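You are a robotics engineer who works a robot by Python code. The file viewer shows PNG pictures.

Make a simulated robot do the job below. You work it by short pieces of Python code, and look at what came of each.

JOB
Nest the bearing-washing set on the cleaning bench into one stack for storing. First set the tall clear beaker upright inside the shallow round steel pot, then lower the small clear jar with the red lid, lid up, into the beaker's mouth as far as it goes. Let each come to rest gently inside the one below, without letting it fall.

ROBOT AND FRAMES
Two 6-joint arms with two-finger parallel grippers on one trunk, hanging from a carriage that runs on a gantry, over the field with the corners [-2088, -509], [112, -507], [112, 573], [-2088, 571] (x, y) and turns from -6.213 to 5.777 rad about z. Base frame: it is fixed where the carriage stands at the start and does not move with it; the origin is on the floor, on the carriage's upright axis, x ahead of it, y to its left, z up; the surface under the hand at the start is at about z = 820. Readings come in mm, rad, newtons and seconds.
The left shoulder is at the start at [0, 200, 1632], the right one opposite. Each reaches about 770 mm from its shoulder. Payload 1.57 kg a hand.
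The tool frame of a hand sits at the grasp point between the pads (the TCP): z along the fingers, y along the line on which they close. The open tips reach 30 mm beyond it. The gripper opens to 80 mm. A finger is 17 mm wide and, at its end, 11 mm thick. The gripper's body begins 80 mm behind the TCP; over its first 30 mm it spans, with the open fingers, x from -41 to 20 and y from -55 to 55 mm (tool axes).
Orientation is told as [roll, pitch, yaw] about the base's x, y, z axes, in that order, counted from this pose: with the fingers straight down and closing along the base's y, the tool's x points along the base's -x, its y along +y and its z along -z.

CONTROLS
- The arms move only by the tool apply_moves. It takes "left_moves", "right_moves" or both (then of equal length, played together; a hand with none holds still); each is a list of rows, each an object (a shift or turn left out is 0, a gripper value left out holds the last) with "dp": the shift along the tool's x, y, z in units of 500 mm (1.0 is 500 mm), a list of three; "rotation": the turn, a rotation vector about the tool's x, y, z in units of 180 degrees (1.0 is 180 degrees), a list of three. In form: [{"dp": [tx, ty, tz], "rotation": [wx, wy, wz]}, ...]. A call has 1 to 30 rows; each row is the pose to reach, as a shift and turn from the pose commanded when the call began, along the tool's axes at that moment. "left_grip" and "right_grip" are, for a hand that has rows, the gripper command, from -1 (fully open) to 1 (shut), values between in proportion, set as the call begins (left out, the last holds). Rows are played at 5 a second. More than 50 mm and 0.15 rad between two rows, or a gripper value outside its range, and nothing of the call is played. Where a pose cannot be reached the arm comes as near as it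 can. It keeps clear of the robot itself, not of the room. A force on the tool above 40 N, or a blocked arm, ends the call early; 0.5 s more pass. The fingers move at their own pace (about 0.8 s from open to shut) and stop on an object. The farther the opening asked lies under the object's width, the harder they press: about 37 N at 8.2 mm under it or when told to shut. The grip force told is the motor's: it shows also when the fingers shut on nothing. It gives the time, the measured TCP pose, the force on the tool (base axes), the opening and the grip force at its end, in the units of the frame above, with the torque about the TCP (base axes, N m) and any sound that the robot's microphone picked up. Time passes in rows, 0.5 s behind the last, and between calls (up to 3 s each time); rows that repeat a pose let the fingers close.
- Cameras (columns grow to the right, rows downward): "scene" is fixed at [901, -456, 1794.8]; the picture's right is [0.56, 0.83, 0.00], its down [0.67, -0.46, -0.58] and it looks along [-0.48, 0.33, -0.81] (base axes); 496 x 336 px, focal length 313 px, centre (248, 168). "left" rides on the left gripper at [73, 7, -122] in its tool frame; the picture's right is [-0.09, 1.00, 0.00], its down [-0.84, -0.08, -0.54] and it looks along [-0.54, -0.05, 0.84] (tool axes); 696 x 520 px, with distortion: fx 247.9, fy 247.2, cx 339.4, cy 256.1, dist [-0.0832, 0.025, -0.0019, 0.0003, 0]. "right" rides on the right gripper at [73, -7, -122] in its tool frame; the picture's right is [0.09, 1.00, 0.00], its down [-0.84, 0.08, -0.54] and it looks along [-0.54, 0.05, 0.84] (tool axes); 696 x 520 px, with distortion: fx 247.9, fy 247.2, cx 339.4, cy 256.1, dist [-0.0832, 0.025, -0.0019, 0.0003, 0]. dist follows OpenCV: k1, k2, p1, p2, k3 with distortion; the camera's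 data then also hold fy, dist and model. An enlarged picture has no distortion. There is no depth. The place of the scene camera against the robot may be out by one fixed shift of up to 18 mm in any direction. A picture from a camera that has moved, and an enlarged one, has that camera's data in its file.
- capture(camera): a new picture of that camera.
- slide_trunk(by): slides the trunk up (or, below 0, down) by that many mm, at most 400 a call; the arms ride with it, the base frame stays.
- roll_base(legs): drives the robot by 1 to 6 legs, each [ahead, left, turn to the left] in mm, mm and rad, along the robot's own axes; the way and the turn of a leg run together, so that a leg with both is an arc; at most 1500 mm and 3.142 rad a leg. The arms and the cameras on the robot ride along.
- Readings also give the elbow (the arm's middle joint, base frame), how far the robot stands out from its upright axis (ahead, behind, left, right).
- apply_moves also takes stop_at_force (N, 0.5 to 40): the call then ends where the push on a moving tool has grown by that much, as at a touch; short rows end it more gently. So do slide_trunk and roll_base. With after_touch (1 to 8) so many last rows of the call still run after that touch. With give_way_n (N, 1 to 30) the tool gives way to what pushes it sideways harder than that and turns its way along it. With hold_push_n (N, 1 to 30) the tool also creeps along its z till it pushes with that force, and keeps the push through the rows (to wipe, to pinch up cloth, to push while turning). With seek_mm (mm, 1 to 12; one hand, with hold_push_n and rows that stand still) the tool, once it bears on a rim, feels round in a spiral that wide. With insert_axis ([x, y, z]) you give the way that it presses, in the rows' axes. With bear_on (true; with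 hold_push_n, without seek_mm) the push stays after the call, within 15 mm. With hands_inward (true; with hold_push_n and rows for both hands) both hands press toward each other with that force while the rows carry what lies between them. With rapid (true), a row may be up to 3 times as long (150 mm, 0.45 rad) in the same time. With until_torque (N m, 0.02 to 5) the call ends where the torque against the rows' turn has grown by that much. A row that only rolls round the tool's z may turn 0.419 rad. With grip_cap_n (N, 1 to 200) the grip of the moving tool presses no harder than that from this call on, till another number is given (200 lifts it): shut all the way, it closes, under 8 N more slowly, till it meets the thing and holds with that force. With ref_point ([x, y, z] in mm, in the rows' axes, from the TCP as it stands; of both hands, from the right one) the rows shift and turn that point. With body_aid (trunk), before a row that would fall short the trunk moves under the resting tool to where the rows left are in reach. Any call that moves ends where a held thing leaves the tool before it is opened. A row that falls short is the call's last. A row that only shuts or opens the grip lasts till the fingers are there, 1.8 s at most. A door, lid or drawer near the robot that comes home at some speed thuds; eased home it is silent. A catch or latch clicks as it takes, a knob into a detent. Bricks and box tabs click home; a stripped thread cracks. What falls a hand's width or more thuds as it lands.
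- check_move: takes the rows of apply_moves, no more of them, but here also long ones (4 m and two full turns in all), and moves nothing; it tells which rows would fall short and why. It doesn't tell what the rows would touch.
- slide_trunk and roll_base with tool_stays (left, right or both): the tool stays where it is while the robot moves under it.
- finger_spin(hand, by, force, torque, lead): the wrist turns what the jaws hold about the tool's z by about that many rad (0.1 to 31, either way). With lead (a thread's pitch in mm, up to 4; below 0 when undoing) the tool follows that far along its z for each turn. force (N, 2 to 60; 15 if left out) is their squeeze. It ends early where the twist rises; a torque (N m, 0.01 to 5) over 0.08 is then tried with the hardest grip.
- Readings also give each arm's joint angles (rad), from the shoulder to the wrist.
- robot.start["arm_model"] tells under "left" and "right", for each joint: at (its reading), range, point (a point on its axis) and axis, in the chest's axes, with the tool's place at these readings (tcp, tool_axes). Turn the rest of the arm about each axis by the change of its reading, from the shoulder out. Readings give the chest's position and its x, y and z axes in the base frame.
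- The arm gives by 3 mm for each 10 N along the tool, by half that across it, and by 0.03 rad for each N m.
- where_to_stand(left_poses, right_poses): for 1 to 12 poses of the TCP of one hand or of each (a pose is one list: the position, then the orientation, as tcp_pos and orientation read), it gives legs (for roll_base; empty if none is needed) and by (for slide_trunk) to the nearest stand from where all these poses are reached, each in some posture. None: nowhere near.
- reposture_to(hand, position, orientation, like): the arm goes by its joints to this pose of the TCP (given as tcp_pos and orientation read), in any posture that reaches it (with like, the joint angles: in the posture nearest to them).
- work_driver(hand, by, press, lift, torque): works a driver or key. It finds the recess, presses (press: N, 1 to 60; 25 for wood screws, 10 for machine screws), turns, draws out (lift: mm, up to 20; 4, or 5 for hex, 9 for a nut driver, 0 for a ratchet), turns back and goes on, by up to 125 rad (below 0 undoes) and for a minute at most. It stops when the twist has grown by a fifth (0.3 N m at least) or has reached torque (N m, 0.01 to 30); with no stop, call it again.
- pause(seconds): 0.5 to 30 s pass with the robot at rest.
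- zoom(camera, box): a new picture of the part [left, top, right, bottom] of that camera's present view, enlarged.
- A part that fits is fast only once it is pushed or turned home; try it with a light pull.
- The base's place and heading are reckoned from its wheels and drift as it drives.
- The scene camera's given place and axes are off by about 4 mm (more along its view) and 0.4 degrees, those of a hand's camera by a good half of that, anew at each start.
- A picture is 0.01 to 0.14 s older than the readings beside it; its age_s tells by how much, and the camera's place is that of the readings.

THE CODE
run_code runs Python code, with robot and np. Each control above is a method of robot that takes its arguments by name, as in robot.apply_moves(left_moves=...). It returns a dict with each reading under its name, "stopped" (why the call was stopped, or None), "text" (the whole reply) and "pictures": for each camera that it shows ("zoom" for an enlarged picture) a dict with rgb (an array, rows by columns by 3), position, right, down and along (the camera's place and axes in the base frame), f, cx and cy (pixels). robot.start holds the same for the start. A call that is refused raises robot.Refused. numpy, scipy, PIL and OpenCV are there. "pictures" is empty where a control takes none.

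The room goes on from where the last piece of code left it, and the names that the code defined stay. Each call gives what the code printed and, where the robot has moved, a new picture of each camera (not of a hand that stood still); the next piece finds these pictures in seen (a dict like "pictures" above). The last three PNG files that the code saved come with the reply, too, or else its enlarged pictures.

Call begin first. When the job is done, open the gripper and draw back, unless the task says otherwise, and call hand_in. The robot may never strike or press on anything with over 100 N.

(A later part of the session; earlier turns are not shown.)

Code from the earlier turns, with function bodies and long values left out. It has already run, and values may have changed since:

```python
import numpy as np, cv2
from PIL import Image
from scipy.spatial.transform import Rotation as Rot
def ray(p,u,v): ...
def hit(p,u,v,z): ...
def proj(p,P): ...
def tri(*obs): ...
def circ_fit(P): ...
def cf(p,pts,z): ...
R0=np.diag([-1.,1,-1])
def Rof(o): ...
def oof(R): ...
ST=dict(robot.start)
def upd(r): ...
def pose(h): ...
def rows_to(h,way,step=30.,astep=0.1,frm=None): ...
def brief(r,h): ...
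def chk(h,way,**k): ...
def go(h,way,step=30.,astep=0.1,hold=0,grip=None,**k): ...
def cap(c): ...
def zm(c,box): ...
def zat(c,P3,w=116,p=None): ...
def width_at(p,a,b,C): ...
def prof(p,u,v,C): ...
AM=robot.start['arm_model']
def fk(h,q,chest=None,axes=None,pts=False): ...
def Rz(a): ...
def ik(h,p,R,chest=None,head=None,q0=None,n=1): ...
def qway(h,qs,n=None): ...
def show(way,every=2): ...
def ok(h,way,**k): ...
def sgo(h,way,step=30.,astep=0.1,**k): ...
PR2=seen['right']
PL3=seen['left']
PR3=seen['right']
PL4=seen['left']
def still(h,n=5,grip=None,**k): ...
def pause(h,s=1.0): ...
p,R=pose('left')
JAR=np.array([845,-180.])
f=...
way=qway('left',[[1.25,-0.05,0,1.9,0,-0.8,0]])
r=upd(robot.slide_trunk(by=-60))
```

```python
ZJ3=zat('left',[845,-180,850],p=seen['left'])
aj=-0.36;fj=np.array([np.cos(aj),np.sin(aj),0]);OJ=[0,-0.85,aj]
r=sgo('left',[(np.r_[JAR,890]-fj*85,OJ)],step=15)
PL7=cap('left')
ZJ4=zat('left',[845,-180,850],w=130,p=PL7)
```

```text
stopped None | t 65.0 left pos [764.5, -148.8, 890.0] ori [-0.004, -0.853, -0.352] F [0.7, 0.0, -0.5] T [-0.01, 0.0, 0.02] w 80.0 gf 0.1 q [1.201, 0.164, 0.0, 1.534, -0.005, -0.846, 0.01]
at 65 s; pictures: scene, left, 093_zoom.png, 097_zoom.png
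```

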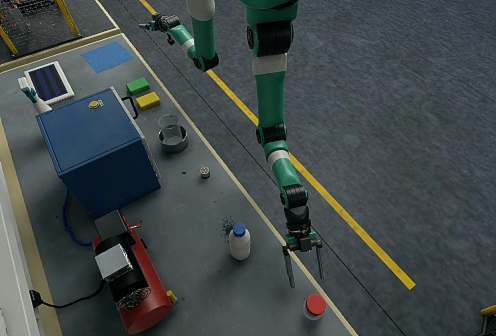

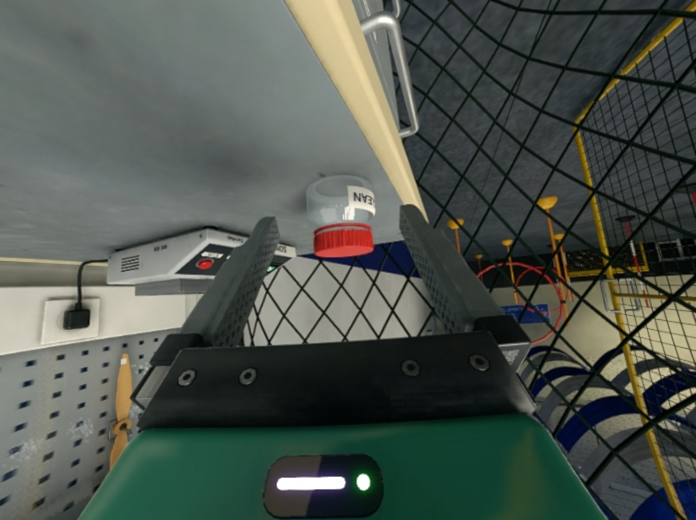

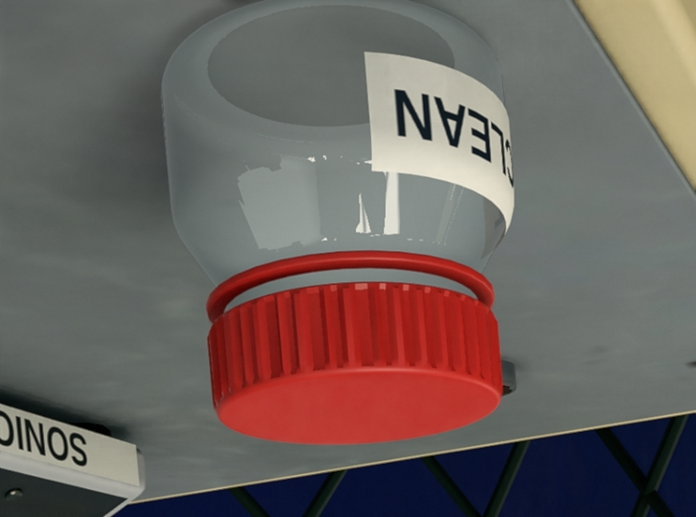

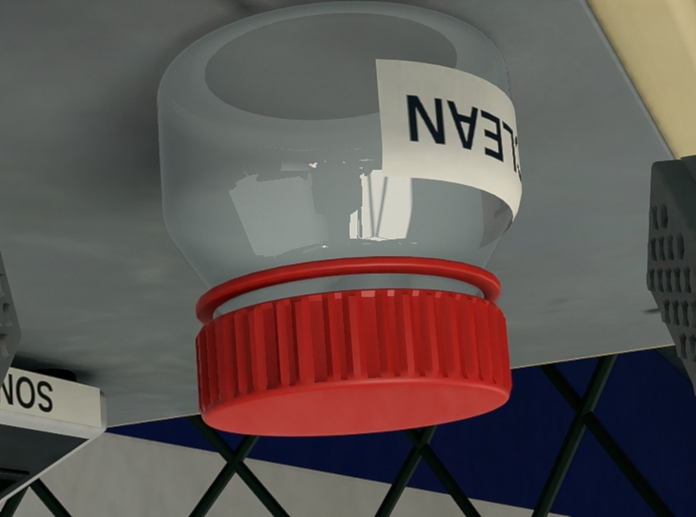

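```python
print('lid',tri((ZJ3,358,405),(ZJ4,357,407)))
l3=[(217,412),(250,386),(310,371),(370,367),(440,371),(485,385),(500,402),(470,424),(410,439),(340,444),(270,440),(230,428)]
l4=[(203,420),(240,397),(310,383),(380,378),(450,380),(500,388),(510,396),(470,416),(400,430),(320,436),(250,435),(215,429)]
for zz in(876,878,880,882): print(zz,cf(ZJ3,l3,zz),cf(ZJ4,l4,zz))
for C in([845,-180],[840,-178]):
  print(C)
  for p,uv in[(ZJ4,(157,100)),(ZJ4,(162,205)),(ZJ4,(521,190)),(ZJ4,(509,75)),(ZJ4,(196,340)),(ZJ4,(506,318)),(ZJ4,(200,410)),(ZJ4,(512,385)),(ZJ4,(205,283)),(ZJ4,(196,312)),(ZJ4,(501,288)),(ZJ3,(161,90)),(ZJ3,(172,205)),(ZJ3,(515,195)),(ZJ3,(208,340)),(ZJ3,(498,325))]: print(uv,prof(p,*uv,C),end='; ')
  print()
```

```text
lid [ 835.4 -176.4  878.3]
876 (array([ 846.6, -181.6]), np.float64(27.18024593562238), np.float64(0.5890210266130803)) (array([ 850.5, -183.2]), np.float64(28.624590673870443), np.float64(0.9225633507444818))
878 (array([ 839.4, -178.2]), np.float64(26.384338294771002), np.float64(0.5717729731251237)) (array([ 839.3, -178.6]), np.float64(27.125921005094423), np.float64(0.8742616046324284))
880 (array([ 832.3, -174.8]), np.float64(25.58843065388134), np.float64(0.5545249196371425)) (array([ 828.1, -174. ]), np.float64(25.627251336290712), np.float64(0.8259598585204142))
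882 (array([ 825.1, -171.5]), np.float64(24.792523013041933), np.float64(0.5372768661491689)) (array([ 816.9, -169.4]), np.float64(24.128581667521548), np.float64(0.7776581124084412))
[845, -180]
(157, 100) (-32.3, 819.3); (162, 205) (-32.3, 838.8); (521, 190) (31.5, 840.8); (509, 75) (31.2, 819.5); (196, 340) (-27.6, 863.2); (506, 318) (26.9, 863.3); (200, 410) (-27.5, 875.6); (512, 385) (26.9, 875.1); (205, 283) (-25.5, 853.0); (196, 312) (-27.3, 858.2); (501, 288) (26.5, 857.8); (161, 90) (-32.0, 818.8); (172, 205) (-31.8, 839.2); (515, 195) (31.2, 839.9); (208, 340) (-27.4, 863.2); (498, 325) (26.3, 863.1); 
[840, -178]
(157, 100) (-31.4, 821.6); (162, 205) (-31.5, 840.6); (521, 190) (30.8, 842.6); (509, 75) (30.5, 821.8); (196, 340) (-26.9, 864.4); (506, 318) (26.3, 864.5); (200, 410) (-26.8, 876.6); (512, 385) (26.3, 876.1); (205, 283) (-24.8, 854.5); (196, 312) (-26.6, 859.5); (501, 288) (25.9, 859.2); (161, 90) (-31.1, 821.3); (172, 205) (-30.9, 841.3); (515, 195) (30.9, 842.0); (208, 340) (-26.6, 864.8); (498, 325) (26.1, 864.7);
at 65 s; pictures: none, as the robot has not moved
```

```python
JAR=np.array([839.,-178.])
G=np.r_[JAR,851]-fj*13
r=sgo('left',[(G-fj*35+[0,0,22],OJ)],step=10,stop_at_force=4)
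r=sgo('left',[(G,OJ)],step=4,stop_at_force=3)
ZS5=zm('scene',[280,265,360,330])
```

```text
stopped None | t 66.8 left pos [793.7, -163.3, 871.7] ori [0.007, -0.855, -0.37] F [-0.7, -0.8, 0.5] T [0.02, 0.02, -0.01] w 80.0 gf 0.0 q [1.197, 0.279, 0.0, 1.297, -0.007, -0.724, 0.003]
stopped None | t 69.5 left pos [827.5, -171.0, 851.4] ori [-0.004, -0.845, -0.352] F [0.4, 0.0, 0.5] T [0.02, 0.0, -0.01] w 80.0 gf 0.0 q [1.203, 0.449, 0.0, 0.944, -0.003, -0.548, 0.007]
at 70 s; pictures: scene, left, 103_zoom.png
```

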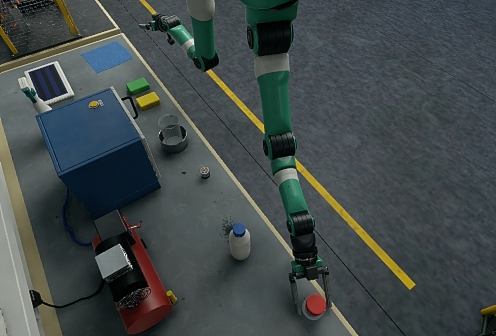

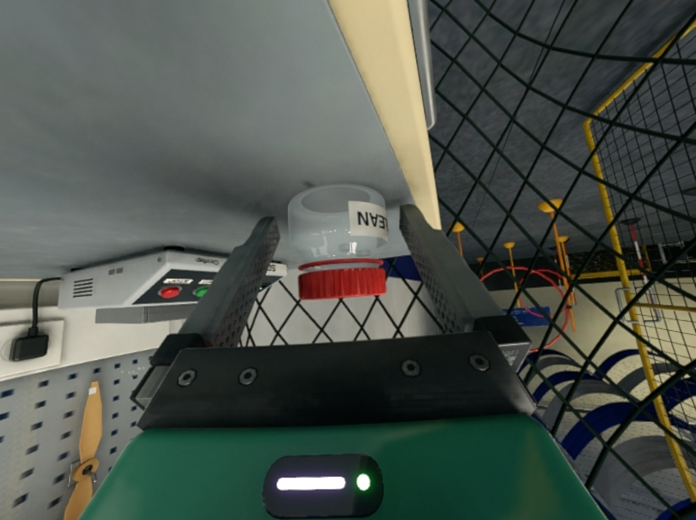

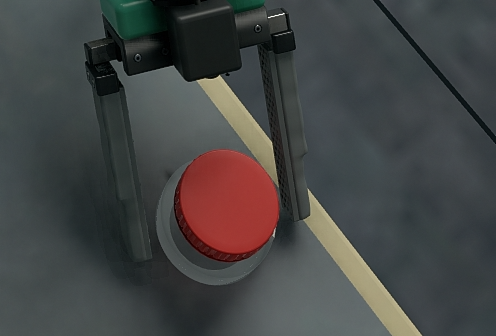

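```python
PL8=seen['left']
ZJ5=zm('left',[250,170,430,305])
p,R=pose('left')
for s in(-1,1): print(proj(ZS5,p+R@[-8.5,40*s,30]+[-4,-6,0])[0])
```

```text
[160.3 246.5]
[297.2 209.3]
at 70 s; pictures: 105_zoom.png
```

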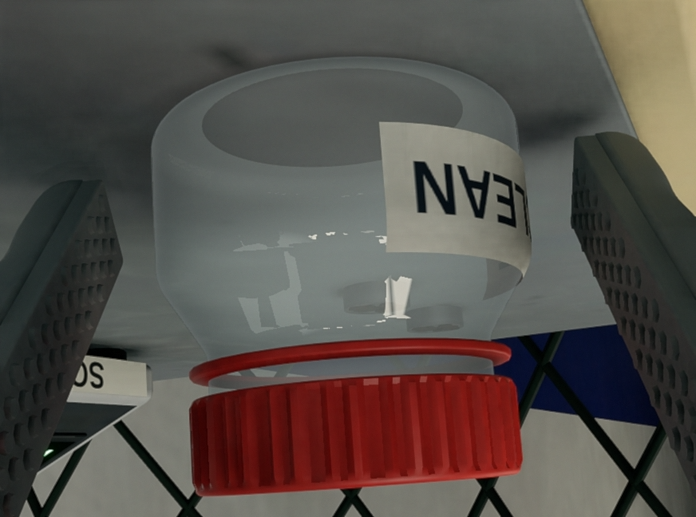

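```python
for s in(-4,0,4,8):
    C=JAR+fj[:2]*s
    print(s,C,'near lid',width_at(ZJ5,(191,450),(520,425),C)[1],'far lid',width_at(ZJ4,(198,375),(509,352),C)[1],width_at(ZJ3,(208,340),(498,325),C)[1],'body',width_at(ZJ5,(154,220),(527,200),C),[prof(ZJ5,*uv,C) for uv in[(195,492),(522,468),(151,152),(158,275),(531,255)]])
print([ (p+R@[x,y,30]) for x,y in[(0,40),(0,-40)]])
```

```text
-4 [ 835.3 -176.6] near lid 51.267509487235756 far lid 51.937522731484805 51.69636334361837 body ([np.float64(-30.34416119932396), np.float64(29.6051274024905)], np.float64(59.94928860181446)) [(-25.7, 879.1), (24.9, 878.8), (-30.4, 825.4), (-30.0, 845.4), (29.4, 846.2)]
0 [ 839. -178.] near lid 52.65382548571323 far lid 52.90645823446638 52.495421200067895 body ([np.float64(-31.32541516209671), np.float64(30.244975623383393)], np.float64(61.5703907854801)) [(-26.6, 879.1), (25.4, 878.8), (-31.4, 823.9), (-31.0, 844.5), (30.0, 845.4)]
4 [ 842.7 -179.4] near lid 54.04014148419071 far lid 53.87539373744795 53.29447905651742 body ([np.float64(-32.30666912486945), np.float64(30.88482384427629)], np.float64(63.19149296914574)) [(-27.4, 879.2), (25.9, 878.9), (-32.4, 822.5), (-32.0, 843.6), (30.6, 844.5)]
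8 [ 846.5 -180.8] near lid 55.426457482668226 far lid 54.84432924042956 54.09353691296699 body ([np.float64(-33.28792308764227), np.float64(31.524672065169163)], np.float64(64.81259515281144)) [(-28.3, 879.2), (26.4, 878.9), (-33.4, 821.1), (-33.0, 842.7), (31.3, 843.6)]
[array([ 862.4, -141.3,  831.4]), array([ 834.6, -216.4,  831.6])]
at 70 s; pictures: none, as the robot has not moved
```

```python
p,R=pose('left')
r=sgo('left',[(p-R[:,1]*1.7+fj*1.5,R)],step=2,hold=1)
r=still('left',8,grip=1,grip_cap_n=17)
p,R=pose('left');GJ=(p.copy(),R.copy())
r=sgo('left',[(p+[0,0,20],R)],step=5)
pause('left')
```

```text
stopped None | t 70.3 left pos [829.0, -174.6, 851.7] ori [-0.002, -0.845, -0.352] F [0.0, -0.4, -1.0] T [0.04, -0.01, -0.01] w 80.0 gf 0.0 q [1.199, 0.457, 0.0, 0.93, -0.01, -0.543, 0.016]
stopped None | t 73.3 left pos [829.0, -174.7, 851.7] ori [-0.002, -0.845, -0.352] F [-0.7, -0.1, 0.4] T [0.0, 0.04, 0.03] w 60.0 gf 14.2 q [1.199, 0.457, 0.0, 0.93, -0.01, -0.543, 0.016]
stopped None | t 74.6 left pos [827.9, -173.8, 872.7] ori [0.0, -0.844, -0.354] F [-0.1, 0.8, -1.1] T [-0.02, 0.01, 0.03] w 60.0 gf 13.6 q [1.199, 0.429, 0.0, 1.065, -0.009, -0.651, 0.014]
pause F [0.0, 0.4, -0.5] T [0.0, -0.01, 0.02] pos [828.0, -173.8, 872.7] w 60.0
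at 76 s; pictures: scene, left
```

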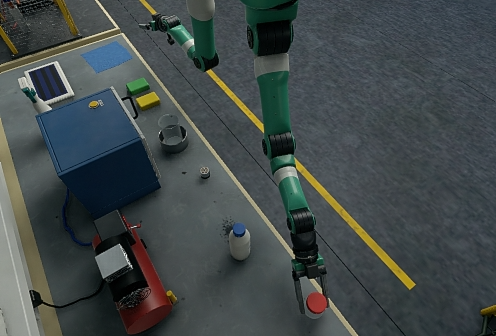

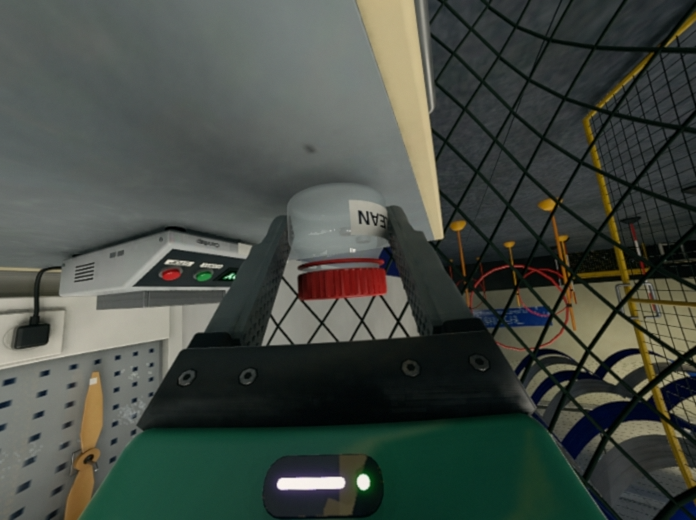

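```python
p,R=pose('left')
r=sgo('left',[(p-fj*60+[0,0,25],R)],step=12)
# back the carriage away from the bench's far end with the jar held level
SET=np.array([400,-195.]);aS=-1.25;fS=np.array([np.cos(aS),np.sin(aS),0])
for yb in(150,200):
  ch=np.array([108,yb,1333.])
  for P,a in[(np.r_[SET,852]-fS*13,aS),(np.r_[SET,900]-fS*13,aS),(np.r_[SET,890]-fS*90,aS)]:
    q,e=ik('left',P,[0,-0.845,a],chest=ch,head=-np.pi/2,q0=[.2,.2,0,1.3,0,-.5,0]);print(yb,np.round(q,2).tolist(),round(e,1))
```

```text
stopped None | t 77.2 left pos [772.2, -151.9, 895.9] ori [-0.004, -0.844, -0.353] F [-0.3, 0.2, 0.0] T [-0.01, -0.01, 0.0] w 60.0 gf 14.3 q [1.199, 0.194, 0.0, 1.529, -0.007, -0.878, 0.01]
150 [0.2, -0.3, 0.0, 1.88, -0.13, -0.74, 0.18] 0.0
150 [0.2, -0.31, 0.0, 2.08, -0.11, -0.94, 0.15] 0.0
150 [0.11, -0.57, 0.0, 2.2, -0.22, -0.8, 0.3] 0.0
200 [0.16, -0.14, 0.0, 1.74, -0.18, -0.77, 0.24] 0.0
200 [0.16, -0.15, 0.0, 1.94, -0.15, -0.96, 0.19] 0.7
200 [0.07, -0.4, 0.0, 2.1, -0.24, -0.89, 0.32] 0.0
at 77 s; pictures: scene, left
```

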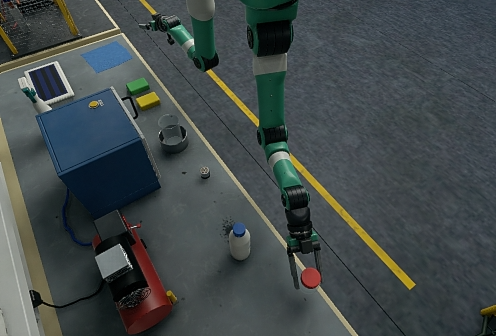

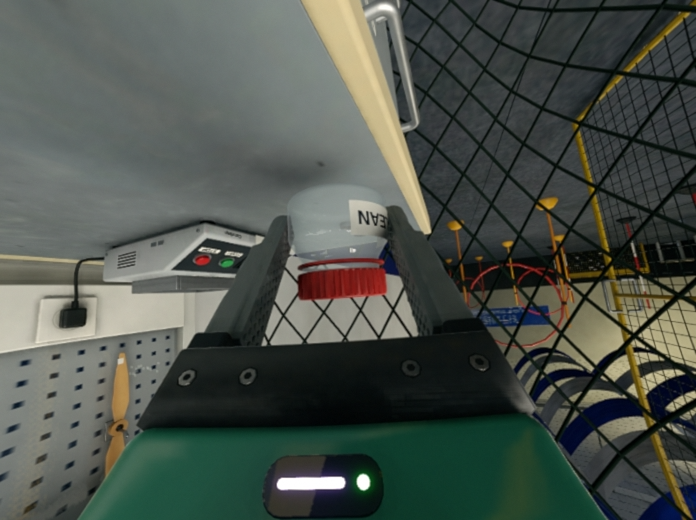

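```python
r=sgo('left',[([720,-135,900],[0,-0.845,-0.5])],step=12)
r=upd(robot.roll_base(legs=[[-160,0,0]],tool_stays='left'));brief(r,'left');print(ST['chest position'])
way=[([600,-125,895],[0,-0.845,-0.8]),([480,-135,892],[0,-0.845,-1.1]),(np.r_[SET,885]-fS*13,[0,-0.845,aS])]
r=sgo('left',way,step=16)
```

```text
stopped None | t 78.9 left pos [719.1, -137.1, 900.4] ori [-0.001, -0.848, -0.505] F [0.1, -0.4, -0.4] T [0.01, 0.0, 0.02] w 60.0 gf 14.0 q [1.276, 0.016, 0.0, 1.765, 0.201, -0.955, -0.262]
stopped None | t 82.7 left pos [719.4, -134.7, 902.0] ori [0.002, -0.841, -0.503] F [0.3, -0.3, -0.6] T [0.01, 0.03, -0.01] w 60.0 gf 14.4 q [0.834, 0.295, 0.0, 1.401, -0.218, -0.881, 0.291]
[105.9, 182.6, 1334.0]
stopped None | t 87.9 left pos [396.0, -180.1, 883.5] ori [-0.001, -0.845, -1.253] F [-0.5, -0.3, -1.0] T [0.06, -0.01, -0.01] w 60.0 gf 14.6 q [0.173, -0.204, 0.0, 1.923, -0.129, -0.885, 0.173]
at 88 s; pictures: scene, right, left
```

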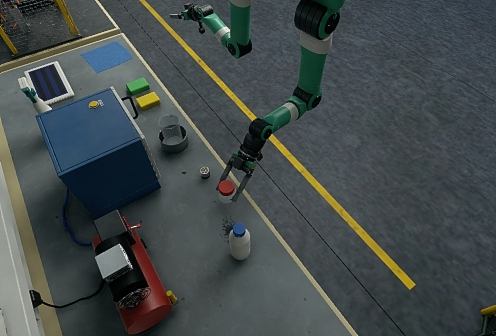

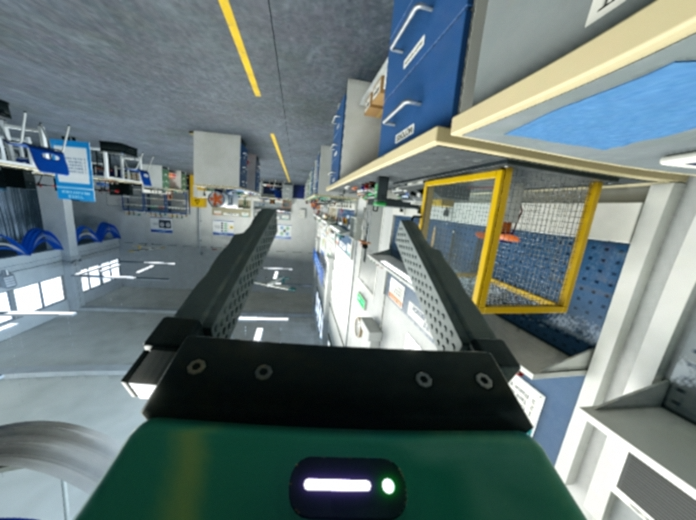

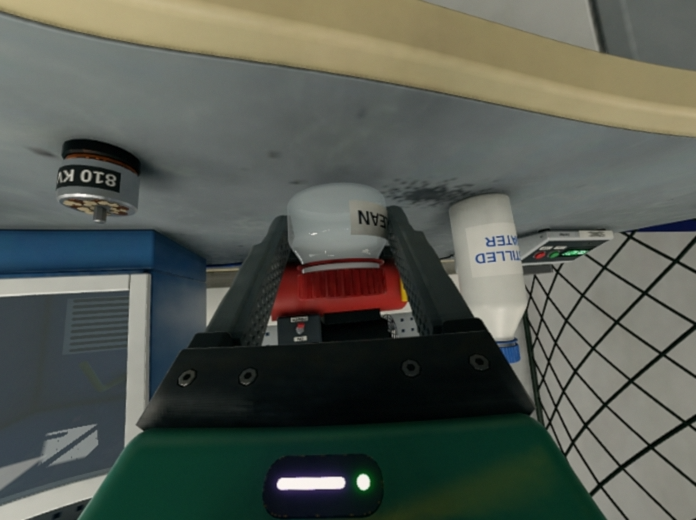

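```python
OS=[-0.002,-0.845,aS]
r=sgo('left',[([396,-180,858],OS)],step=5,stop_at_force=3)
if not r['stopped']: r=sgo('left',[([396,-180,847],OS)],step=0.8,stop_at_force=2.5)
pause('left')
if r['stopped'] and ST['left_tcp_pos'][2]<855:
    GS=pose('left')
    r=still('left',6,grip=-1)
    p,R=pose('left')
    r=sgo('left',[(p-fS*30+[0,0,12],R),(p-fS*85+[0,0,25],Rof([0,-0.92,aS]))],step=8,stop_at_force=4)
```

```text
stopped None | t 89.5 left pos [396.6, -182.2, 857.1] ori [-0.003, -0.846, -1.244] F [0.5, 0.2, -0.2] T [-0.03, -0.03, 0.0] w 60.0 gf 13.6 q [0.169, -0.195, 0.0, 1.812, -0.154, -0.782, 0.208]
stopped stopped in row 12 (left hand): the force on the tool changed by as much as was asked; the commanded pose now lies on the row's line, as far along as the tool got | t 92.5 left pos [395.4, -179.6, 850.5] ori [-0.001, -0.845, -1.254] F [-0.2, -0.5, 0.6] T [-0.01, -0.04, 0.0] w 60.0 gf 14.4 q [0.175, -0.201, 0.0, 1.787, -0.143, -0.752, 0.194]
pause F [-0.3, -0.3, 0.1] T [0.0, 0.01, 0.02] pos [395.4, -179.6, 850.5] w 60.0
stopped None | t 95.0 left pos [395.4, -179.6, 850.5] ori [-0.003, -0.845, -1.254] F [1.1, 0.0, 0.3] T [0.02, 0.01, 0.01] w 79.8 gf 0.0 q [0.175, -0.201, 0.0, 1.787, -0.141, -0.752, 0.194]
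stopped None | t 99.2 left pos [367.5, -100.5, 877.5] ori [0.006, -0.92, -1.251] F [0.5, 0.8, -0.1] T [0.02, 0.01, -0.01] w 79.8 gf 0.1 q [0.038, -0.511, 0.0, 2.054, -0.356, -0.674, 0.45]
at 99 s; pictures: scene, left
```

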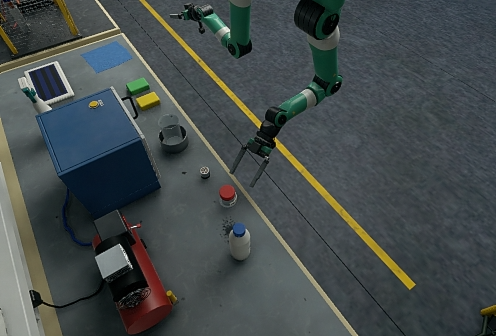

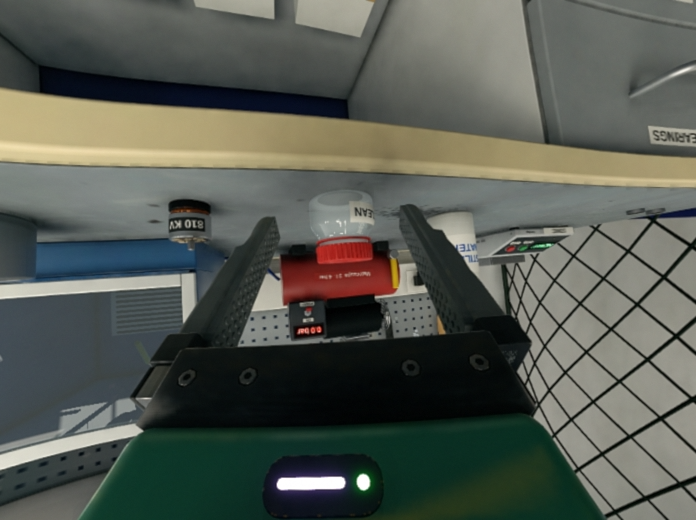

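```python
import time
B=np.array([58.6,-232,947.])
def R1of(phi,th,sg):
    xp=np.array([np.cos(phi),np.sin(phi),0]);up=np.array([0,0,1.])
    z=-(np.sin(th)*xp+np.cos(th)*up);y=sg*(np.cos(th)*xp-np.sin(th)*up)
    return np.c_[np.cross(y,z),y,z]
# closed-form test for the arm (spherical wrist)
m=AM['left'];P_=np.array(m['point'])
def planar(q2,q4):
    _,_,J=fk('left',[0,q2,0,q4,0,0,0],chest=[0,0,0],axes=np.eye(3),pts=True);return J[3]-J[1],J[5]-J[1]
e0,w0=planar(0,0);print(e0,w0,fk('left',[0]*7,chest=[0,0,0],axes=np.eye(3)))
L1=np.hypot(e0[0],e0[2]);a1=np.arctan2(e0[0],-e0[2]);d=w0-e0;L2=np.hypot(d[0],d[2]);a2=np.arctan2(d[0],-d[2]);print(L1,a1,L2,a2)
def aik(h,p,R,chest,head):
    A=Rz(head);s=1 if h=='left' else -1
    w=A.T@(p-225*R[:,2]-chest)-[0,199.6*s,0];Rc=A.T@R;out=[]
    for flip in(1,-1):
        rho=np.hypot(w[0],w[1])*flip;y=np.arctan2(w[1]*flip,w[0]*flip);D=np.hypot(rho,w[2])
        c=(D*D-L1*L1-L2*L2)/(2*L1*L2)
        if abs(c)>1: continue
        g=np.arccos(c);q4=g+a1-a2;q2=np.arctan2(rho,-w[2])-np.arctan2(L2*np.sin(g),L1+L2*np.cos(g))-a1
        Rf=Rz(y)@Rot.from_euler('y',-(q2+q4)).as_matrix()@R0
        M=Rf.T@Rc # = Rz(-q5) Ry(-q6) Rz(-q7) in tool axes
        a,b,cc=Rot.from_matrix(M).as_euler('ZYZ')
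        for (aa,bb,c3) in((a,b,cc),((a+2*np.pi)%(2*np.pi)-np.pi,-b,(cc+2*np.pi)%(2*np.pi)-np.pi)):
            out.append(np.array([y*s,q2,0,q4,-aa,-bb,-c3]))
    return out
RG=np.array(AM['left']['range'])
def margin(q):
    i=[0,1,3,4,5,6];return min((q-RG[:,0])[i].min(),(RG[:,1]-q)[i].min())
for h in('left','right'):
    p,R=pose(h);print(ST[h+'_joint angles'],[np.round(q,2).tolist() for q in aik(h,p,R,np.array(ST['chest position']),-1.562)])
```

```text
[  33.4   -0.  -302.9] [  -0.   -0. -538.] (array([  -0. ,  199.5, -763. ]), array([[-1., -0., -0.],
       [-0.,  1.,  0.],
       [ 0.,  0., -1.]]))
304.70447774059534 0.10980716448541612 237.48233701338214 -0.14114577128728592
[0.038, -0.511, 0.0, 2.054, -0.356, -0.674, 0.45] [[0.03, -0.51, 0.0, 2.05, -0.37, -0.68, 0.47], [0.03, -0.51, 0.0, 2.05, 2.77, 0.68, -2.68], [-3.11, -1.2, 0.0, 2.05, 0.23, -1.75, -2.93], [-3.11, -1.2, 0.0, 2.05, -2.91, 1.75, 0.21]]
[1.45, -0.101, 0.0, 1.997, -0.002, -0.696, 0.0] [[1.45, -0.1, 0.0, 2.0, -0.0, -0.7, 0.0], [1.45, -0.1, 0.0, 2.0, 3.14, 0.7, -3.14], [-1.69, -1.57, 0.0, 2.0, 0.0, -1.62, -3.14], [-1.69, -1.57, 0.0, 2.0, -3.14, 1.62, 0.0]]
at 99 s; pictures: none, as the robot has not moved
```

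```python
def best(h,p,R,ch,hd):
    qs=aik(h,p,R,ch,hd)
    if not qs: return -9,None
    ms=[margin(q) for q in qs];i=int(np.argmax(ms));return ms[i],qs[i]
def poses2(phi,pit,sg,th=0.19):
    xp=np.array([np.cos(phi),np.sin(phi),0])
    R2=Rof([0,-pit,phi]);p2=B+xp*6+[0,0,1]-R2@[8.5,0,30]
    R1=R1of(phi,th,sg);p1=B+xp*10+[0,0,-14]-R1[:,2]*30
    return (p2,R2),(p1,R1),xp
from scipy.optimize import differential_evolution
t0=time.time()
def score(v,h2,sg,pit,ret=False):
    xb,yb,cz,hd,phi=v;h1='right' if h2=='left' else 'left';ch=np.array([xb,yb,cz])
    (p2,R2),(p1,R1),xp=poses2(phi,pit,sg)
    L=[best(h2,p2,R2,ch,hd),best(h2,p2-xp*50+[0,0,10],R2,ch,hd),best(h1,p1,R1,ch,hd),best(h1,p1+[0,0,40],R1,ch,hd)]
    return L if ret else -min(l[0] for l in L)
rs=np.random.RandomState(1);res=[]
for h2,(lo,hi) in(('left',(-np.pi-0.3,-np.pi/2)),('right',(-np.pi/2,0.3))):
  for sg in(1,-1):
    s=differential_evolution(score,[(-300,110),(-350,150),(1400,1630),(-2.6,-0.5),(lo,hi)],args=(h2,sg,1.15),popsize=8,maxiter=22,seed=1,polish=False)
    print(h2,sg,np.round(s.x,2).tolist(),round(-s.fun,2),[np.round(l[1],2).tolist() for l in score(s.x,h2,sg,1.15,True)],time.time()-t0)
```

```text
left 1 [77.14, 41.7, 1412.49, -1.74, -2.74] -0.08 [[0.11, -0.36, 0.0, 1.83, -1.99, 1.11, 1.67], [0.43, -0.42, 0.0, 1.91, -1.98, 1.42, 1.55], [-0.53, 0.3, 0.0, 1.63, 2.94, 1.93, -0.04], [-0.53, 0.33, 0.0, 1.75, 2.92, 2.08, -0.07]] 3.63603138923645
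left -1 [-11.7, -218.64, 1438.23, -2.51, -2.55] -0.08 [[0.47, -1.19, 0.0, 1.17, -0.51, 1.16, -0.01], [0.4, -1.18, 0.0, 0.97, -0.41, 1.35, -0.09], [-1.53, -0.05, 0.0, 1.97, 2.94, 1.91, 3.07], [-1.53, -0.01, 0.0, 2.11, 2.92, 2.08, 3.03]] 7.522276401519775
right 1 [-62.18, -298.92, 1587.09, -1.62, 0.25] 0.11 [[-1.64, -0.03, 0.0, 0.52, 0.33, 0.68, -0.17], [-1.44, -0.25, 0.0, 0.83, 0.67, 0.65, -0.38], [0.29, -0.94, 0.0, 1.67, 0.28, -0.75, -0.2], [0.29, -1.04, 0.0, 1.88, 0.25, -0.85, -0.16]] 11.199470281600952
right -1 [-138.86, -249.68, 1567.92, -1.65, -0.03] 0.13 [[-1.7, 0.09, 0.0, 0.54, -0.14, 0.52, 0.09], [-1.73, -0.16, 0.0, 0.91, -0.26, 0.4, 0.19], [-0.97, -0.93, 0.0, 1.8, 0.15, -0.71, -2.23], [-0.97, -1.03, 0.0, 2.0, 0.14, -0.82, -2.21]] 14.765827178955078
at 99 s; pictures: none, as the robot has not moved
```

```python
from scipy.optimize import minimize
for pit in(1.15,1.25):
 for sg in(1,-1):
  for phi in(-np.pi/2,):
    for x0 in([58,-35,1570,0],[-30,-35,1580,0],[0,-100,1580,0.4]):
        f=lambda v:score([min(v[0]*100,110),v[1]*100,v[2]*100,v[3],phi],'left',sg,pit)
        s=minimize(f,[x0[0]/100,x0[1]/100,x0[2]/100,x0[3]],method='Nelder-Mead',options=dict(maxfev=350,initial_simplex=np.array([x0[0]/100,x0[1]/100,x0[2]/100,x0[3]])+np.r_[np.zeros((1,4)),np.eye(4)*.25]))
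        v=[min(s.x[0]*100,110),s.x[1]*100,s.x[2]*100,s.x[3],phi]
        print(pit,sg,np.round(v,2).tolist(),round(-s.fun,2),[np.round(l[1],2).tolist() if l[1] is not None else None for l in score(v,'left',sg,pit,True)][::2])
```

```text
1.15 1 [61.32, -33.51, 1573.16, 0.01, -1.57] 0.16 [[-1.59, 0.22, 0.0, 0.25, 0.01, 0.68, -0.0], [-1.49, -0.9, 0.0, 1.78, -0.02, -0.69, 1.66]]
1.15 1 [-30.0, -35.0, 1580.0, 0.0, -1.57] -9.0 [None, [0.56, -0.46, 0.0, 1.69, 2.98, 1.33, 0.61]]
1.15 1 [-0.33, -41.33, 1565.13, 0.29, -1.57] 0.14 [[-1.23, 0.26, 0.0, 0.25, -0.89, 0.77, 0.43], [-1.3, -0.92, 0.0, 1.82, 0.01, -0.71, 1.55]]
1.15 -1 [61.32, -33.51, 1573.16, 0.01, -1.57] 0.16 [[-1.59, 0.22, 0.0, 0.25, 0.01, 0.68, -0.0], [-1.49, -0.9, 0.0, 1.78, -0.02, -0.69, -1.48]]
1.15 -1 [-30.0, -35.0, 1580.0, 0.0, -1.57] -9.0 [None, [0.56, -0.46, 0.0, 1.69, 2.98, 1.33, -2.53]]
1.15 -1 [19.18, -92.82, 1574.26, 0.59, -1.57] 0.11 [[-1.09, 0.21, 0.0, 0.25, -1.32, 0.98, 0.49], [0.18, -0.95, 0.0, 1.75, -0.26, -0.75, -0.23]]
1.25 1 [58.0, -35.0, 1570.0, 0.0, -1.57] -9.0 [None, [-1.58, -0.91, 0.0, 1.8, 0.0, -0.7, 1.56]]
1.25 1 [-30.0, -35.0, 1580.0, 0.0, -1.57] -9.0 [None, [0.56, -0.46, 0.0, 1.69, 2.98, 1.33, 0.61]]
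1.25 1 [0.0, -100.0, 1580.0, 0.4, -1.57] -9.0 [None, [0.08, -0.8, 0.0, 1.76, -0.23, -0.92, 2.96]]
1.25 -1 [58.0, -35.0, 1570.0, 0.0, -1.57] -9.0 [None, [-1.58, -0.91, 0.0, 1.8, 0.0, -0.7, -1.58]]
1.25 -1 [-30.0, -35.0, 1580.0, 0.0, -1.57] -9.0 [None, [0.56, -0.46, 0.0, 1.69, 2.98, 1.33, -2.53]]
1.25 -1 [0.0, -100.0, 1580.0, 0.4, -1.57] -9.0 [None, [0.08, -0.8, 0.0, 1.76, -0.23, -0.92, -0.18]]
at 99 s; pictures: none, as the robot has not moved
```

```python
for sg in(1,-1):
    (p2,R2),(p1,R1),xp=poses2(-np.pi/2,1.15,sg)
    print(p2,oof(R2),p1,np.round(oof(R1),2).tolist())
    try: print(robot.where_to_stand(left_poses=[list(p2)+list(oof(R2))],right_poses=[list(p1)+list(oof(R1))])['text'])
    except Exception as e: print(e)
Image.fromarray(PL4['rgb'][::-1,::-1]).save('a.png')
Image.fromarray(PR2['rgb'][::-1,::-1]).save('b.png')
for uv in[(100,445),(600,400)]: print(ray(PL4,*uv))
```

```text
[  58.6 -214.1  968. ] [ 0.  -1.1 -1.6] [  58.6 -247.7  962.5] [-0.19, 0.0, 3.14]
legs: None
by: None
[  58.6 -214.1  968. ] [ 0.  -1.1 -1.6] [  58.6 -247.7  962.5] [0.19, 0.0, 0.0]
legs: None
by: None
(array([421.2, -94.4, 947.3]), array([-0.7, -0.6,  0.5]))
(array([421.2, -94.4, 947.3]), array([ 0.6, -0.6,  0.4]))
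at 99 s; pictures: scene, a.png, b.png
```

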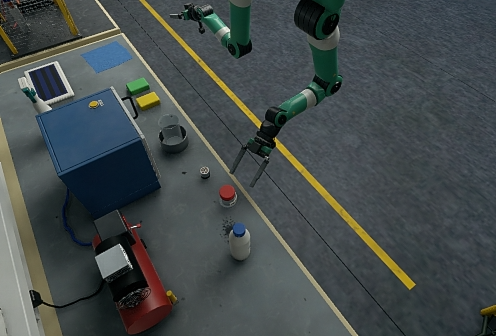

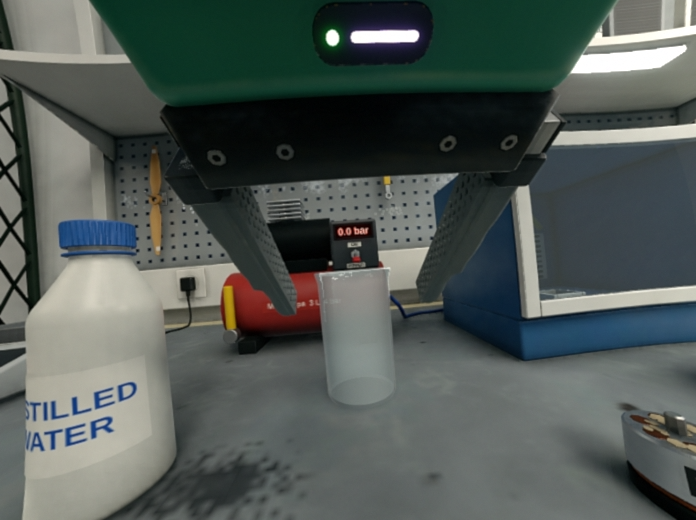

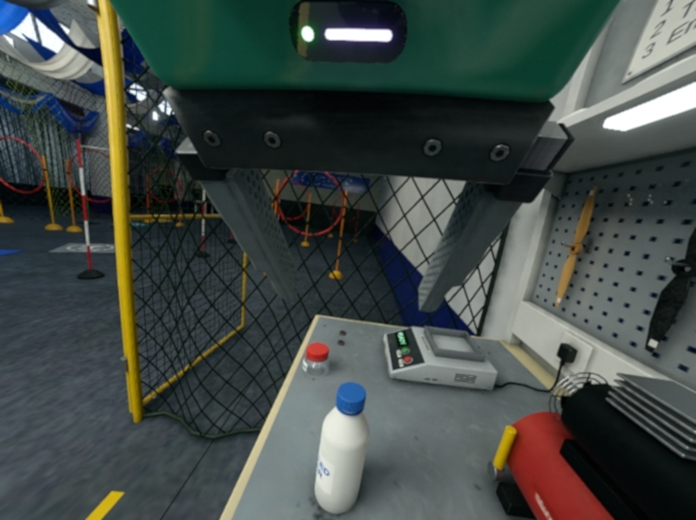

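```python
def yz(obs):
    A=[];b=[]
    for p,u,v in obs:
        o,d=ray(p,u,v);n=np.array([-d[2],d[1]]);n/=np.linalg.norm(n);A.append(n);b.append(n@o[1:])
    return np.linalg.lstsq(np.array(A),np.array(b),rcond=None)[0]
print('shelf front',yz([(PR2,135,397),(PR2,30,438),(PL4,680,459),(PL4,595,459)]))
print('light',yz([(PR2,60,402),(PL4,70,458)]))
print('box top front',yz([(PL4,100,385),(PL3,350,341),(PR3,500,226)]))
print('handle',tri((PR3,446,80),(PL3,277,268)),tri((PR3,441,160),(PL3,276,313)))
print('box front bottom',hit(PL4,172,160,820),hit(PR3,425,46,820),hit(PR3,607,75,820))
```

```text
shelf front [-630.4 1450.7]
light [-639.2 1413.8]
box top front [-363.3 1086.1]
handle [ -46.5 -318.9  939.5] [ -46.9 -326.4 1031.8]
box front bottom [ 216.8 -370.5  820. ] [ -56.4 -370.8  820. ] [ 219.6 -368.9  820. ]
at 99 s; pictures: none, as the robot has not moved
```

```python
r=sgo('left',[([367,-95,930],[0,-1.05,aS])],step=15)
r=upd(robot.slide_trunk(by=290));brief(r,'left');print(ST['chest position'])
CH=np.array([61,-33,1624.])
mR,qR=best('right',np.array([58.6,-236,1045]),R1of(-np.pi/2,0.12,1),CH,0);print(mR,np.round(qR,2).tolist())
mL,qL=best('left',np.array([58.6,-90,1060]),Rof([0,-1.15,-np.pi/2]),CH,0);print(mL,np.round(qL,2).tolist())
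way=qway('right',[qR]);show(way,4)
print(len(way),ok('right',way[:17],step=60,astep=.2))
```

```text
stopped None | t 100.5 left pos [367.5, -94.2, 929.0] ori [0.0, -1.05, -1.25] F [0.2, 1.0, 0.4] T [-0.02, -0.02, -0.01] w 79.8 gf 0.1 q [-0.009, -0.599, 0.0, 2.21, -0.478, -0.639, 0.559]
stopped None | t 104.6 left pos [368.9, -93.8, 1220.4] ori [0.0, -1.05, -1.249] F [0.2, -0.4, -0.2] T [0.0, -0.01, 0.01] w 79.8 gf 0.0 q [-0.003, -0.599, 0.0, 2.217, -0.468, -0.642, 0.546]
[105.9, 182.9, 1622.3]
0.019188927943961653 [-1.49, -0.91, 0.0, 1.97, -0.01, -0.94, 1.66]
0.24988862841960935 [-1.62, -0.44, 0.0, 1.27, 0.13, 0.33, -0.11]
[-519.7   87.3 1266.9] [0.11, -1.16, -3.05] cam [-381.4  114.2 1248.1]
[-426.2  -33.4 1218.7] [0.39, -0.98, -3.03] cam [-297.9   28.  1220.3]
[-303.   -99.  1175.2] [0.5, -0.79, -2.87] cam [-195.9   -8.6 1199. ]
[-178.  -105.6 1137.1] [0.53, -0.59, -2.67] cam [ -99.8    3.7 1183.8]
[ -76.8  -62.1 1104.9] [0.51, -0.41, -2.45] cam [ -29.8   53.3 1173.6]
[ -17.6   12.3 1079.1] [0.45, -0.25, -2.25] cam [   2.5  121.9 1167.4]
[  -7.    92.6 1060.1] [0.36, -0.12, -2.06] cam [  -4.7  189.2 1164.3]
[ -39.2  154.4 1048.1] [0.25, -0.04, -1.88] cam [ -44.   237.2 1163.5]
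[ -97.5  179.3 1043.3] [0.12, -0.0, -1.72] cam [-101.1  253.7 1164.4]
[ -97.5  179.3 1043.3] [0.12, -0.0, -1.72] cam [-101.1  253.7 1164.4]
33 True
at 105 s; pictures: scene, right, left
```

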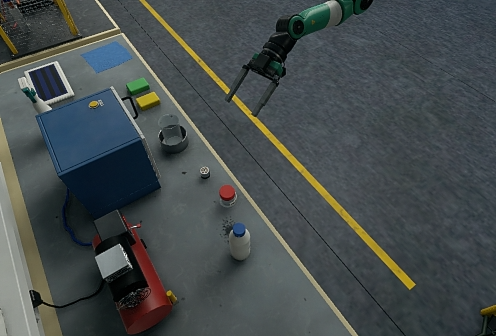

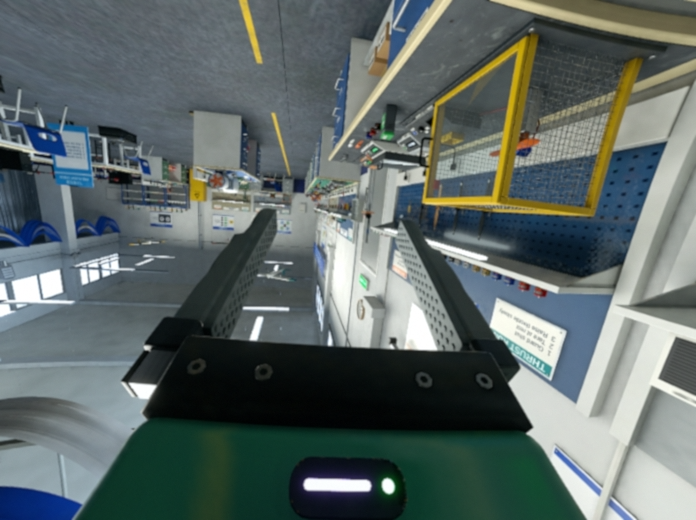

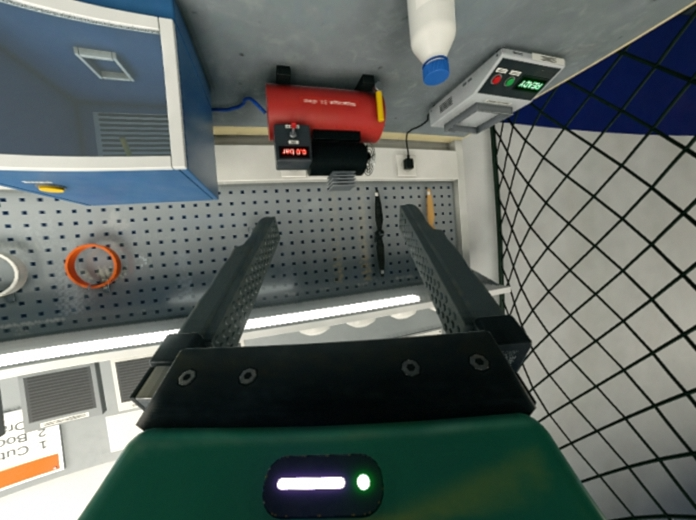

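```python
def rho(q): return L1*np.sin(q[1]+a1)+L2*np.sin(q[1]+q[3]+a2)
def best2(h,p,R,ch,hd):
    qs=aik(h,p,R,ch,hd)
    if not qs:
        w=Rz(hd).T@(p-225*R[:,2]-ch)-[0,199.6*(1 if h=='left' else -1),0]
        return -1-np.linalg.norm(w)/1000,None
    ms=[min(margin(q),(rho(q)-60)/200,(q[3]-0.3),abs(q[5])-0.1) for q in qs];i=int(np.argmax(ms));return ms[i],qs[i]
def score2(v,sg,pit,ret=False):
    xb,yb,cz,hd,phi=v;ch=np.array([xb,yb,cz])
    (p2,R2),(p1,R1),xp=poses2(phi,pit,sg)
    R2u=Rof([0,-pit-0.19,phi])
    L=[best2('left',p2,R2,ch,hd),best2('left',p2-xp*50+[0,0,10],R2,ch,hd),best2('left',p2+[0,0,10],R2u,ch,hd),best2('right',p1,R1,ch,hd),best2('right',p1+[0,0,35],R1,ch,hd)]
    return L if ret else -min(l[0] for l in L)
for pit in(0.9,1.0):
  for sg in(1,):
   for seed in(1,2):
    s=differential_evolution(score2,[(-200,110),(-350,100),(1520,1630),(-1.6,1.6),(-1.75,-1.0)],args=(sg,pit),popsize=10,maxiter=40,seed=seed,polish=False)
    print(pit,sg,np.round(s.x,2).tolist(),round(-s.fun,2))
    for l in score2(s.x,sg,pit,True): print('   ',np.round(l[1],2).tolist(),round(rho(l[1])))
```

```text
0.9 1 [9.87, -171.45, 1622.84, 0.5, -1.23] 0.02
    [-1.13, -0.17, 0.0, 0.84, 1.85, -0.48, -2.28] 99
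    [-0.68, -0.31, 0.0, 1.01, 1.42, -0.76, -2.19] 64
    [-0.97, -0.0, 0.0, 0.34, 2.21, -0.86, -2.83] 81
    [-1.49, -0.49, 0.0, 1.48, 0.02, -0.8, 1.48] 66
    [-1.49, -0.56, 0.0, 1.69, 0.02, -0.94, 1.49] 66
0.9 1 [-134.36, -199.5, 1626.39, -0.49, -1.36] -0.07
    [0.1, -0.25, 0.0, 0.86, 1.57, -0.71, -2.32] 65
    [0.94, -0.32, 0.0, 0.99, -2.18, 1.19, 0.7] 55
    [0.46, -0.04, 0.0, 0.32, -1.49, 1.04, 0.32] 55
    [-0.77, 0.45, 0.0, 0.37, 2.88, 0.82, 0.1] 311
    [-0.77, 0.25, 0.0, 0.92, 2.93, 1.16, 0.01] 311
1.0 1 [-137.28, -263.81, 1601.97, -0.45, -1.16] -0.08
    [1.41, -0.32, 0.0, 0.94, -2.32, 1.39, 0.53] 47
    [1.94, -0.26, 0.0, 0.99, -2.73, 1.66, 0.32] 85
    [1.7, -0.07, 0.0, 0.42, -2.46, 1.45, 0.23] 60
    [-0.93, 0.58, 0.0, 0.26, -0.26, -0.84, -3.03] 345
    [-0.93, 0.35, 0.0, 0.88, 2.94, 1.22, 0.0] 345
1.0 1 [-147.57, -228.83, 1600.5, -0.58, -1.34] -0.08
    [1.1, -0.3, 0.0, 0.94, -2.14, 1.28, 0.64] 58
    [1.69, -0.26, 0.0, 1.0, -2.57, 1.61, 0.45] 87
    [1.39, -0.07, 0.0, 0.45, -2.23, 1.41, 0.32] 66
    [-0.9, 0.55, 0.0, 0.32, 2.89, 0.87, 0.07] 346
    [-0.9, 0.35, 0.0, 0.89, 2.94, 1.23, -0.02] 346
at 105 s; pictures: none, as the robot has not moved
```

```python
def table(v,pit,sg=1):
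    xb,yb,cz,hd,phi=v;ch=np.array([xb,yb,cz]);(p2,R2),(p1,R1),xp=poses2(phi,pit,sg)
    R2u=Rof([0,-pit-0.19,phi]);p2u=B+xp*6+[0,0,1]-R2u@[8.5,0,30]
    R1e=R1of(phi,0.13,sg)
    print(v,pit)
    for nm,h,p,R in[('hold','left',p2,R2),('upright','left',p2u,R2u),('above','left',p2u+[0,0,65],R2u),('back','left',p2-xp*50+[0,0,10],R2),('pinch','right',p1,R1),('pre','right',p1+[0,0,32],R1),('end','right',p1-[0,0,62],R1e),('probe','right',B+[0,0,0],R1of(phi,0.0,sg))]:
        qs=[q for q in aik(h,p,R,ch,hd) if abs(q[4])<2.2 and (q[5]>0 if h=='left' else q[5]<0) and rho(q)>0]
        print('  ',nm,[(np.round(q,2).tolist(),round(rho(q))) for q in qs])
table([20,-160,1600,0,-np.pi/2],0.92)
table([0,-170,1605,0.1,-1.45],0.92)
```

```text
[20, -160, 1600, 0, -1.5707963267948966] 0.92
   hold [([-1.12, -0.28, 0.0, 1.06, -1.33, 0.36, 1.03], 89)]
   upright [([-0.94, -0.13, 0.0, 0.58, -0.85, 0.77, 0.37], 66)]
   above [([-0.94, -0.42, 0.0, 1.3, -1.34, 0.57, 0.99], 66)]
   back [([-0.66, -0.42, 0.0, 1.2, -1.7, 0.69, 1.07], 49)]
   pinch [([-1.06, -0.5, 0.0, 1.61, -0.11, -0.94, 2.14], 79)]
   pre [([-1.06, -0.56, 0.0, 1.79, -0.1, -1.07, 2.12], 79)]
   end [([-1.13, -0.32, 0.0, 1.18, -0.08, -0.74, 2.06], 91)]
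   probe [([-1.28, -0.33, 0.0, 1.46, -0.0, -1.13, 1.86], 133)]
[0, -170, 1605, 0.1, -1.45] 0.92
   hold [([-1.0, -0.26, 0.0, 1.01, -1.37, 0.44, 1.0], 89)]
   upright [([-0.8, -0.06, 0.0, 0.42, -0.93, 0.87, 0.32], 68)]
   above [([-0.8, -0.4, 0.0, 1.26, -1.42, 0.67, 0.99], 68)]
   back [([-0.5, -0.39, 0.0, 1.15, -1.76, 0.78, 1.02], 54)]
   pinch [([-0.95, -0.46, 0.0, 1.56, -0.14, -0.96, 2.29], 91)]
   pre [([-0.95, -0.51, 0.0, 1.75, -0.13, -1.08, 2.27], 91)]
   end [([-1.02, -0.28, 0.0, 1.12, -0.1, -0.74, 2.21], 102)]
   probe [([-1.19, -0.29, 0.0, 1.41, -0.0, -1.12, 1.97], 142)]
at 105 s; pictures: none, as the robot has not moved
```

```python
r=sgo('left',[([330,0,1150],[0,-0.85,-1.9])],step=25)
r=upd(robot.roll_base(legs=[[183,0,0]]));print(ST['chest position'],ST['robot x, y, heading'],ST['left_tcp_pos'])
CH=np.array(ST['chest position']);HD=np.arctan2(ST['chest axes'][0][1],ST['chest axes'][0][0])
aR=np.arctan2(-232-CH[1],58.6-(CH[0]-200));print(aR)
qs=[q for q in aik('right',np.array([40,-205,1075.]),Rof([0,-0.55,aR]),CH,HD) if margin(q)>0 and q[5]<0];print(np.round(qs,2).tolist())
way=qway('right',[qs[0]]);show(way,3)
```

```text
left hand would fall short: row 5, 6, 7 (row 5: joint 5 at its end (1 is at the shoulder); short by 16.0 mm and 0.087 rad; another posture of the arm reaches the last pose; with body_aid the robot looks for a place from which the rows are in reach)
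Traceback (most recent call last):
  File "code44", line 1, in <module>
    r=sgo('left',[([330,0,1150],[0,-0.85,-1.9])],step=25)
  File "code10", line 17, in sgo
    raise RuntimeError('not in reach')
RuntimeError: not in reach
at 105 s; pictures: scene
```

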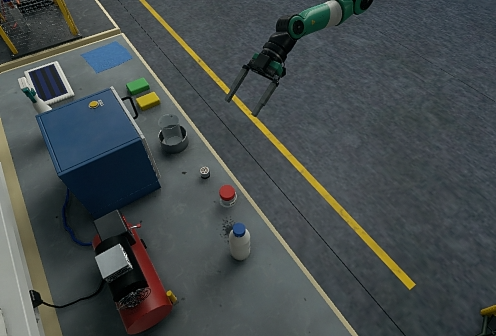

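```python
r=upd(robot.roll_base(legs=[[183,0,0]]));print(ST['chest position'],ST['robot x, y, heading'],ST['left_tcp_pos'])
def stand():
    global CH,HD
    CH=np.array(ST['chest position']);HD=np.arctan2(ST['chest axes'][0][1],ST['chest axes'][0][0])
def sols(h,p,o):
    stand();R=np.array(o) if np.ndim(o)==2 else Rof(o)
    qs=[q for q in aik(h,np.array(p,float),R,CH,HD) if margin(q)>0]
    qs.sort(key=lambda q:np.abs(q-np.array(ST[h+'_joint angles'])).sum());return qs
stand()
aR=np.arctan2(-232-CH[1],58.6-(CH[0]-200));print(aR)
qs=sols('right',[40,-205,1075.],[0,-0.55,aR]);print(np.round(qs,2).tolist())
wayR=qway('right',[qs[0]]);show(wayR,3)
qs=sols('left',[215,-185,1040.],[0,-0.8,-2.85]);print(np.round(qs,2).tolist())
wayL=qway('left',[qs[0]]);show(wayL,3)
```

```text
[108.1, -0.1, 1622.0] [109.3, -1.0, -1.564] [369.8, -277.8, 1219.7]
-0.995133821224441
[[-0.56, -0.45, 0.0, 1.87, -0.0, -0.87, 0.0]]
[-520.8  -94.9 1269.2] [-0.01, -1.17, -2.92] cam [-383.2  -64.8 1249.6]
[-463.9 -194.  1237.7] [-0.01, -1.09, -2.66] cam [-337.8 -128.8 1230.1]
[-384.5 -269.1 1207.5] [-0.0, -1.0, -2.4] cam [-279.6 -173.2 1211.9]
[-291.7 -315.2 1178.7] [-0.0, -0.92, -2.14] cam [-215.7 -196.2 1195.1]
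[-195.2 -330.9 1151.6] [-0.0, -0.83, -1.87] cam [-153.3 -198.  1179.8]
[-104.9 -317.8 1126.3] [-0.0, -0.75, -1.61] cam [ -99.  -181.4 1166.2]
[ -29.  -280.4 1102.9] [-0.0, -0.66, -1.35] cam [ -57.9 -151.  1154.2]
[  26.2 -226.  1081.6] [-0.0, -0.58, -1.09] cam [ -33.  -112.7 1143.9]
[  39.4 -205.4 1075. ] [0.0, -0.55, -1.0] cam [ -28.6  -99.3 1140.9]
[[0.41, -0.27, 0.0, 1.43, -2.33, 1.37, 1.19]]
[ 376.3 -287.4 1227.9] [0.09, -1.13, -1.34] cam [ 333.  -152.7 1214.1]
[ 378.2 -314.1 1251.6] [0.59, -1.28, -1.9] cam [ 350.9 -180.9 1210.2]
[ 357.4 -333.9 1261. ] [1.22, -1.26, -2.65] cam [ 358.4 -203.3 1204.7]
[ 321.3 -344.3 1248.5] [1.38, -1.14, -3.0] cam [ 356.5 -218.6 1192.2]
[ 280.4 -340.7 1212.9] [1.25, -1.03, -3.13] cam [ 349.4 -224.1 1169.9]
[ 244.7 -318.2 1160.2] [0.98, -0.96, -3.14] cam [ 342.2 -216.8 1139.5]
[ 221.5 -273.8 1101.9] [0.6, -0.91, -3.05] cam [ 339.6 -194.8 1106.5]
[ 214.  -209.7 1052.2] [0.15, -0.84, -2.91] cam [ 344.2 -159.3 1079. ]
[ 215. -185. 1040.] [0.0, -0.8, -2.85] cam [ 347.5 -145.2 1072.6]
at 106 s; pictures: scene, right, left
```

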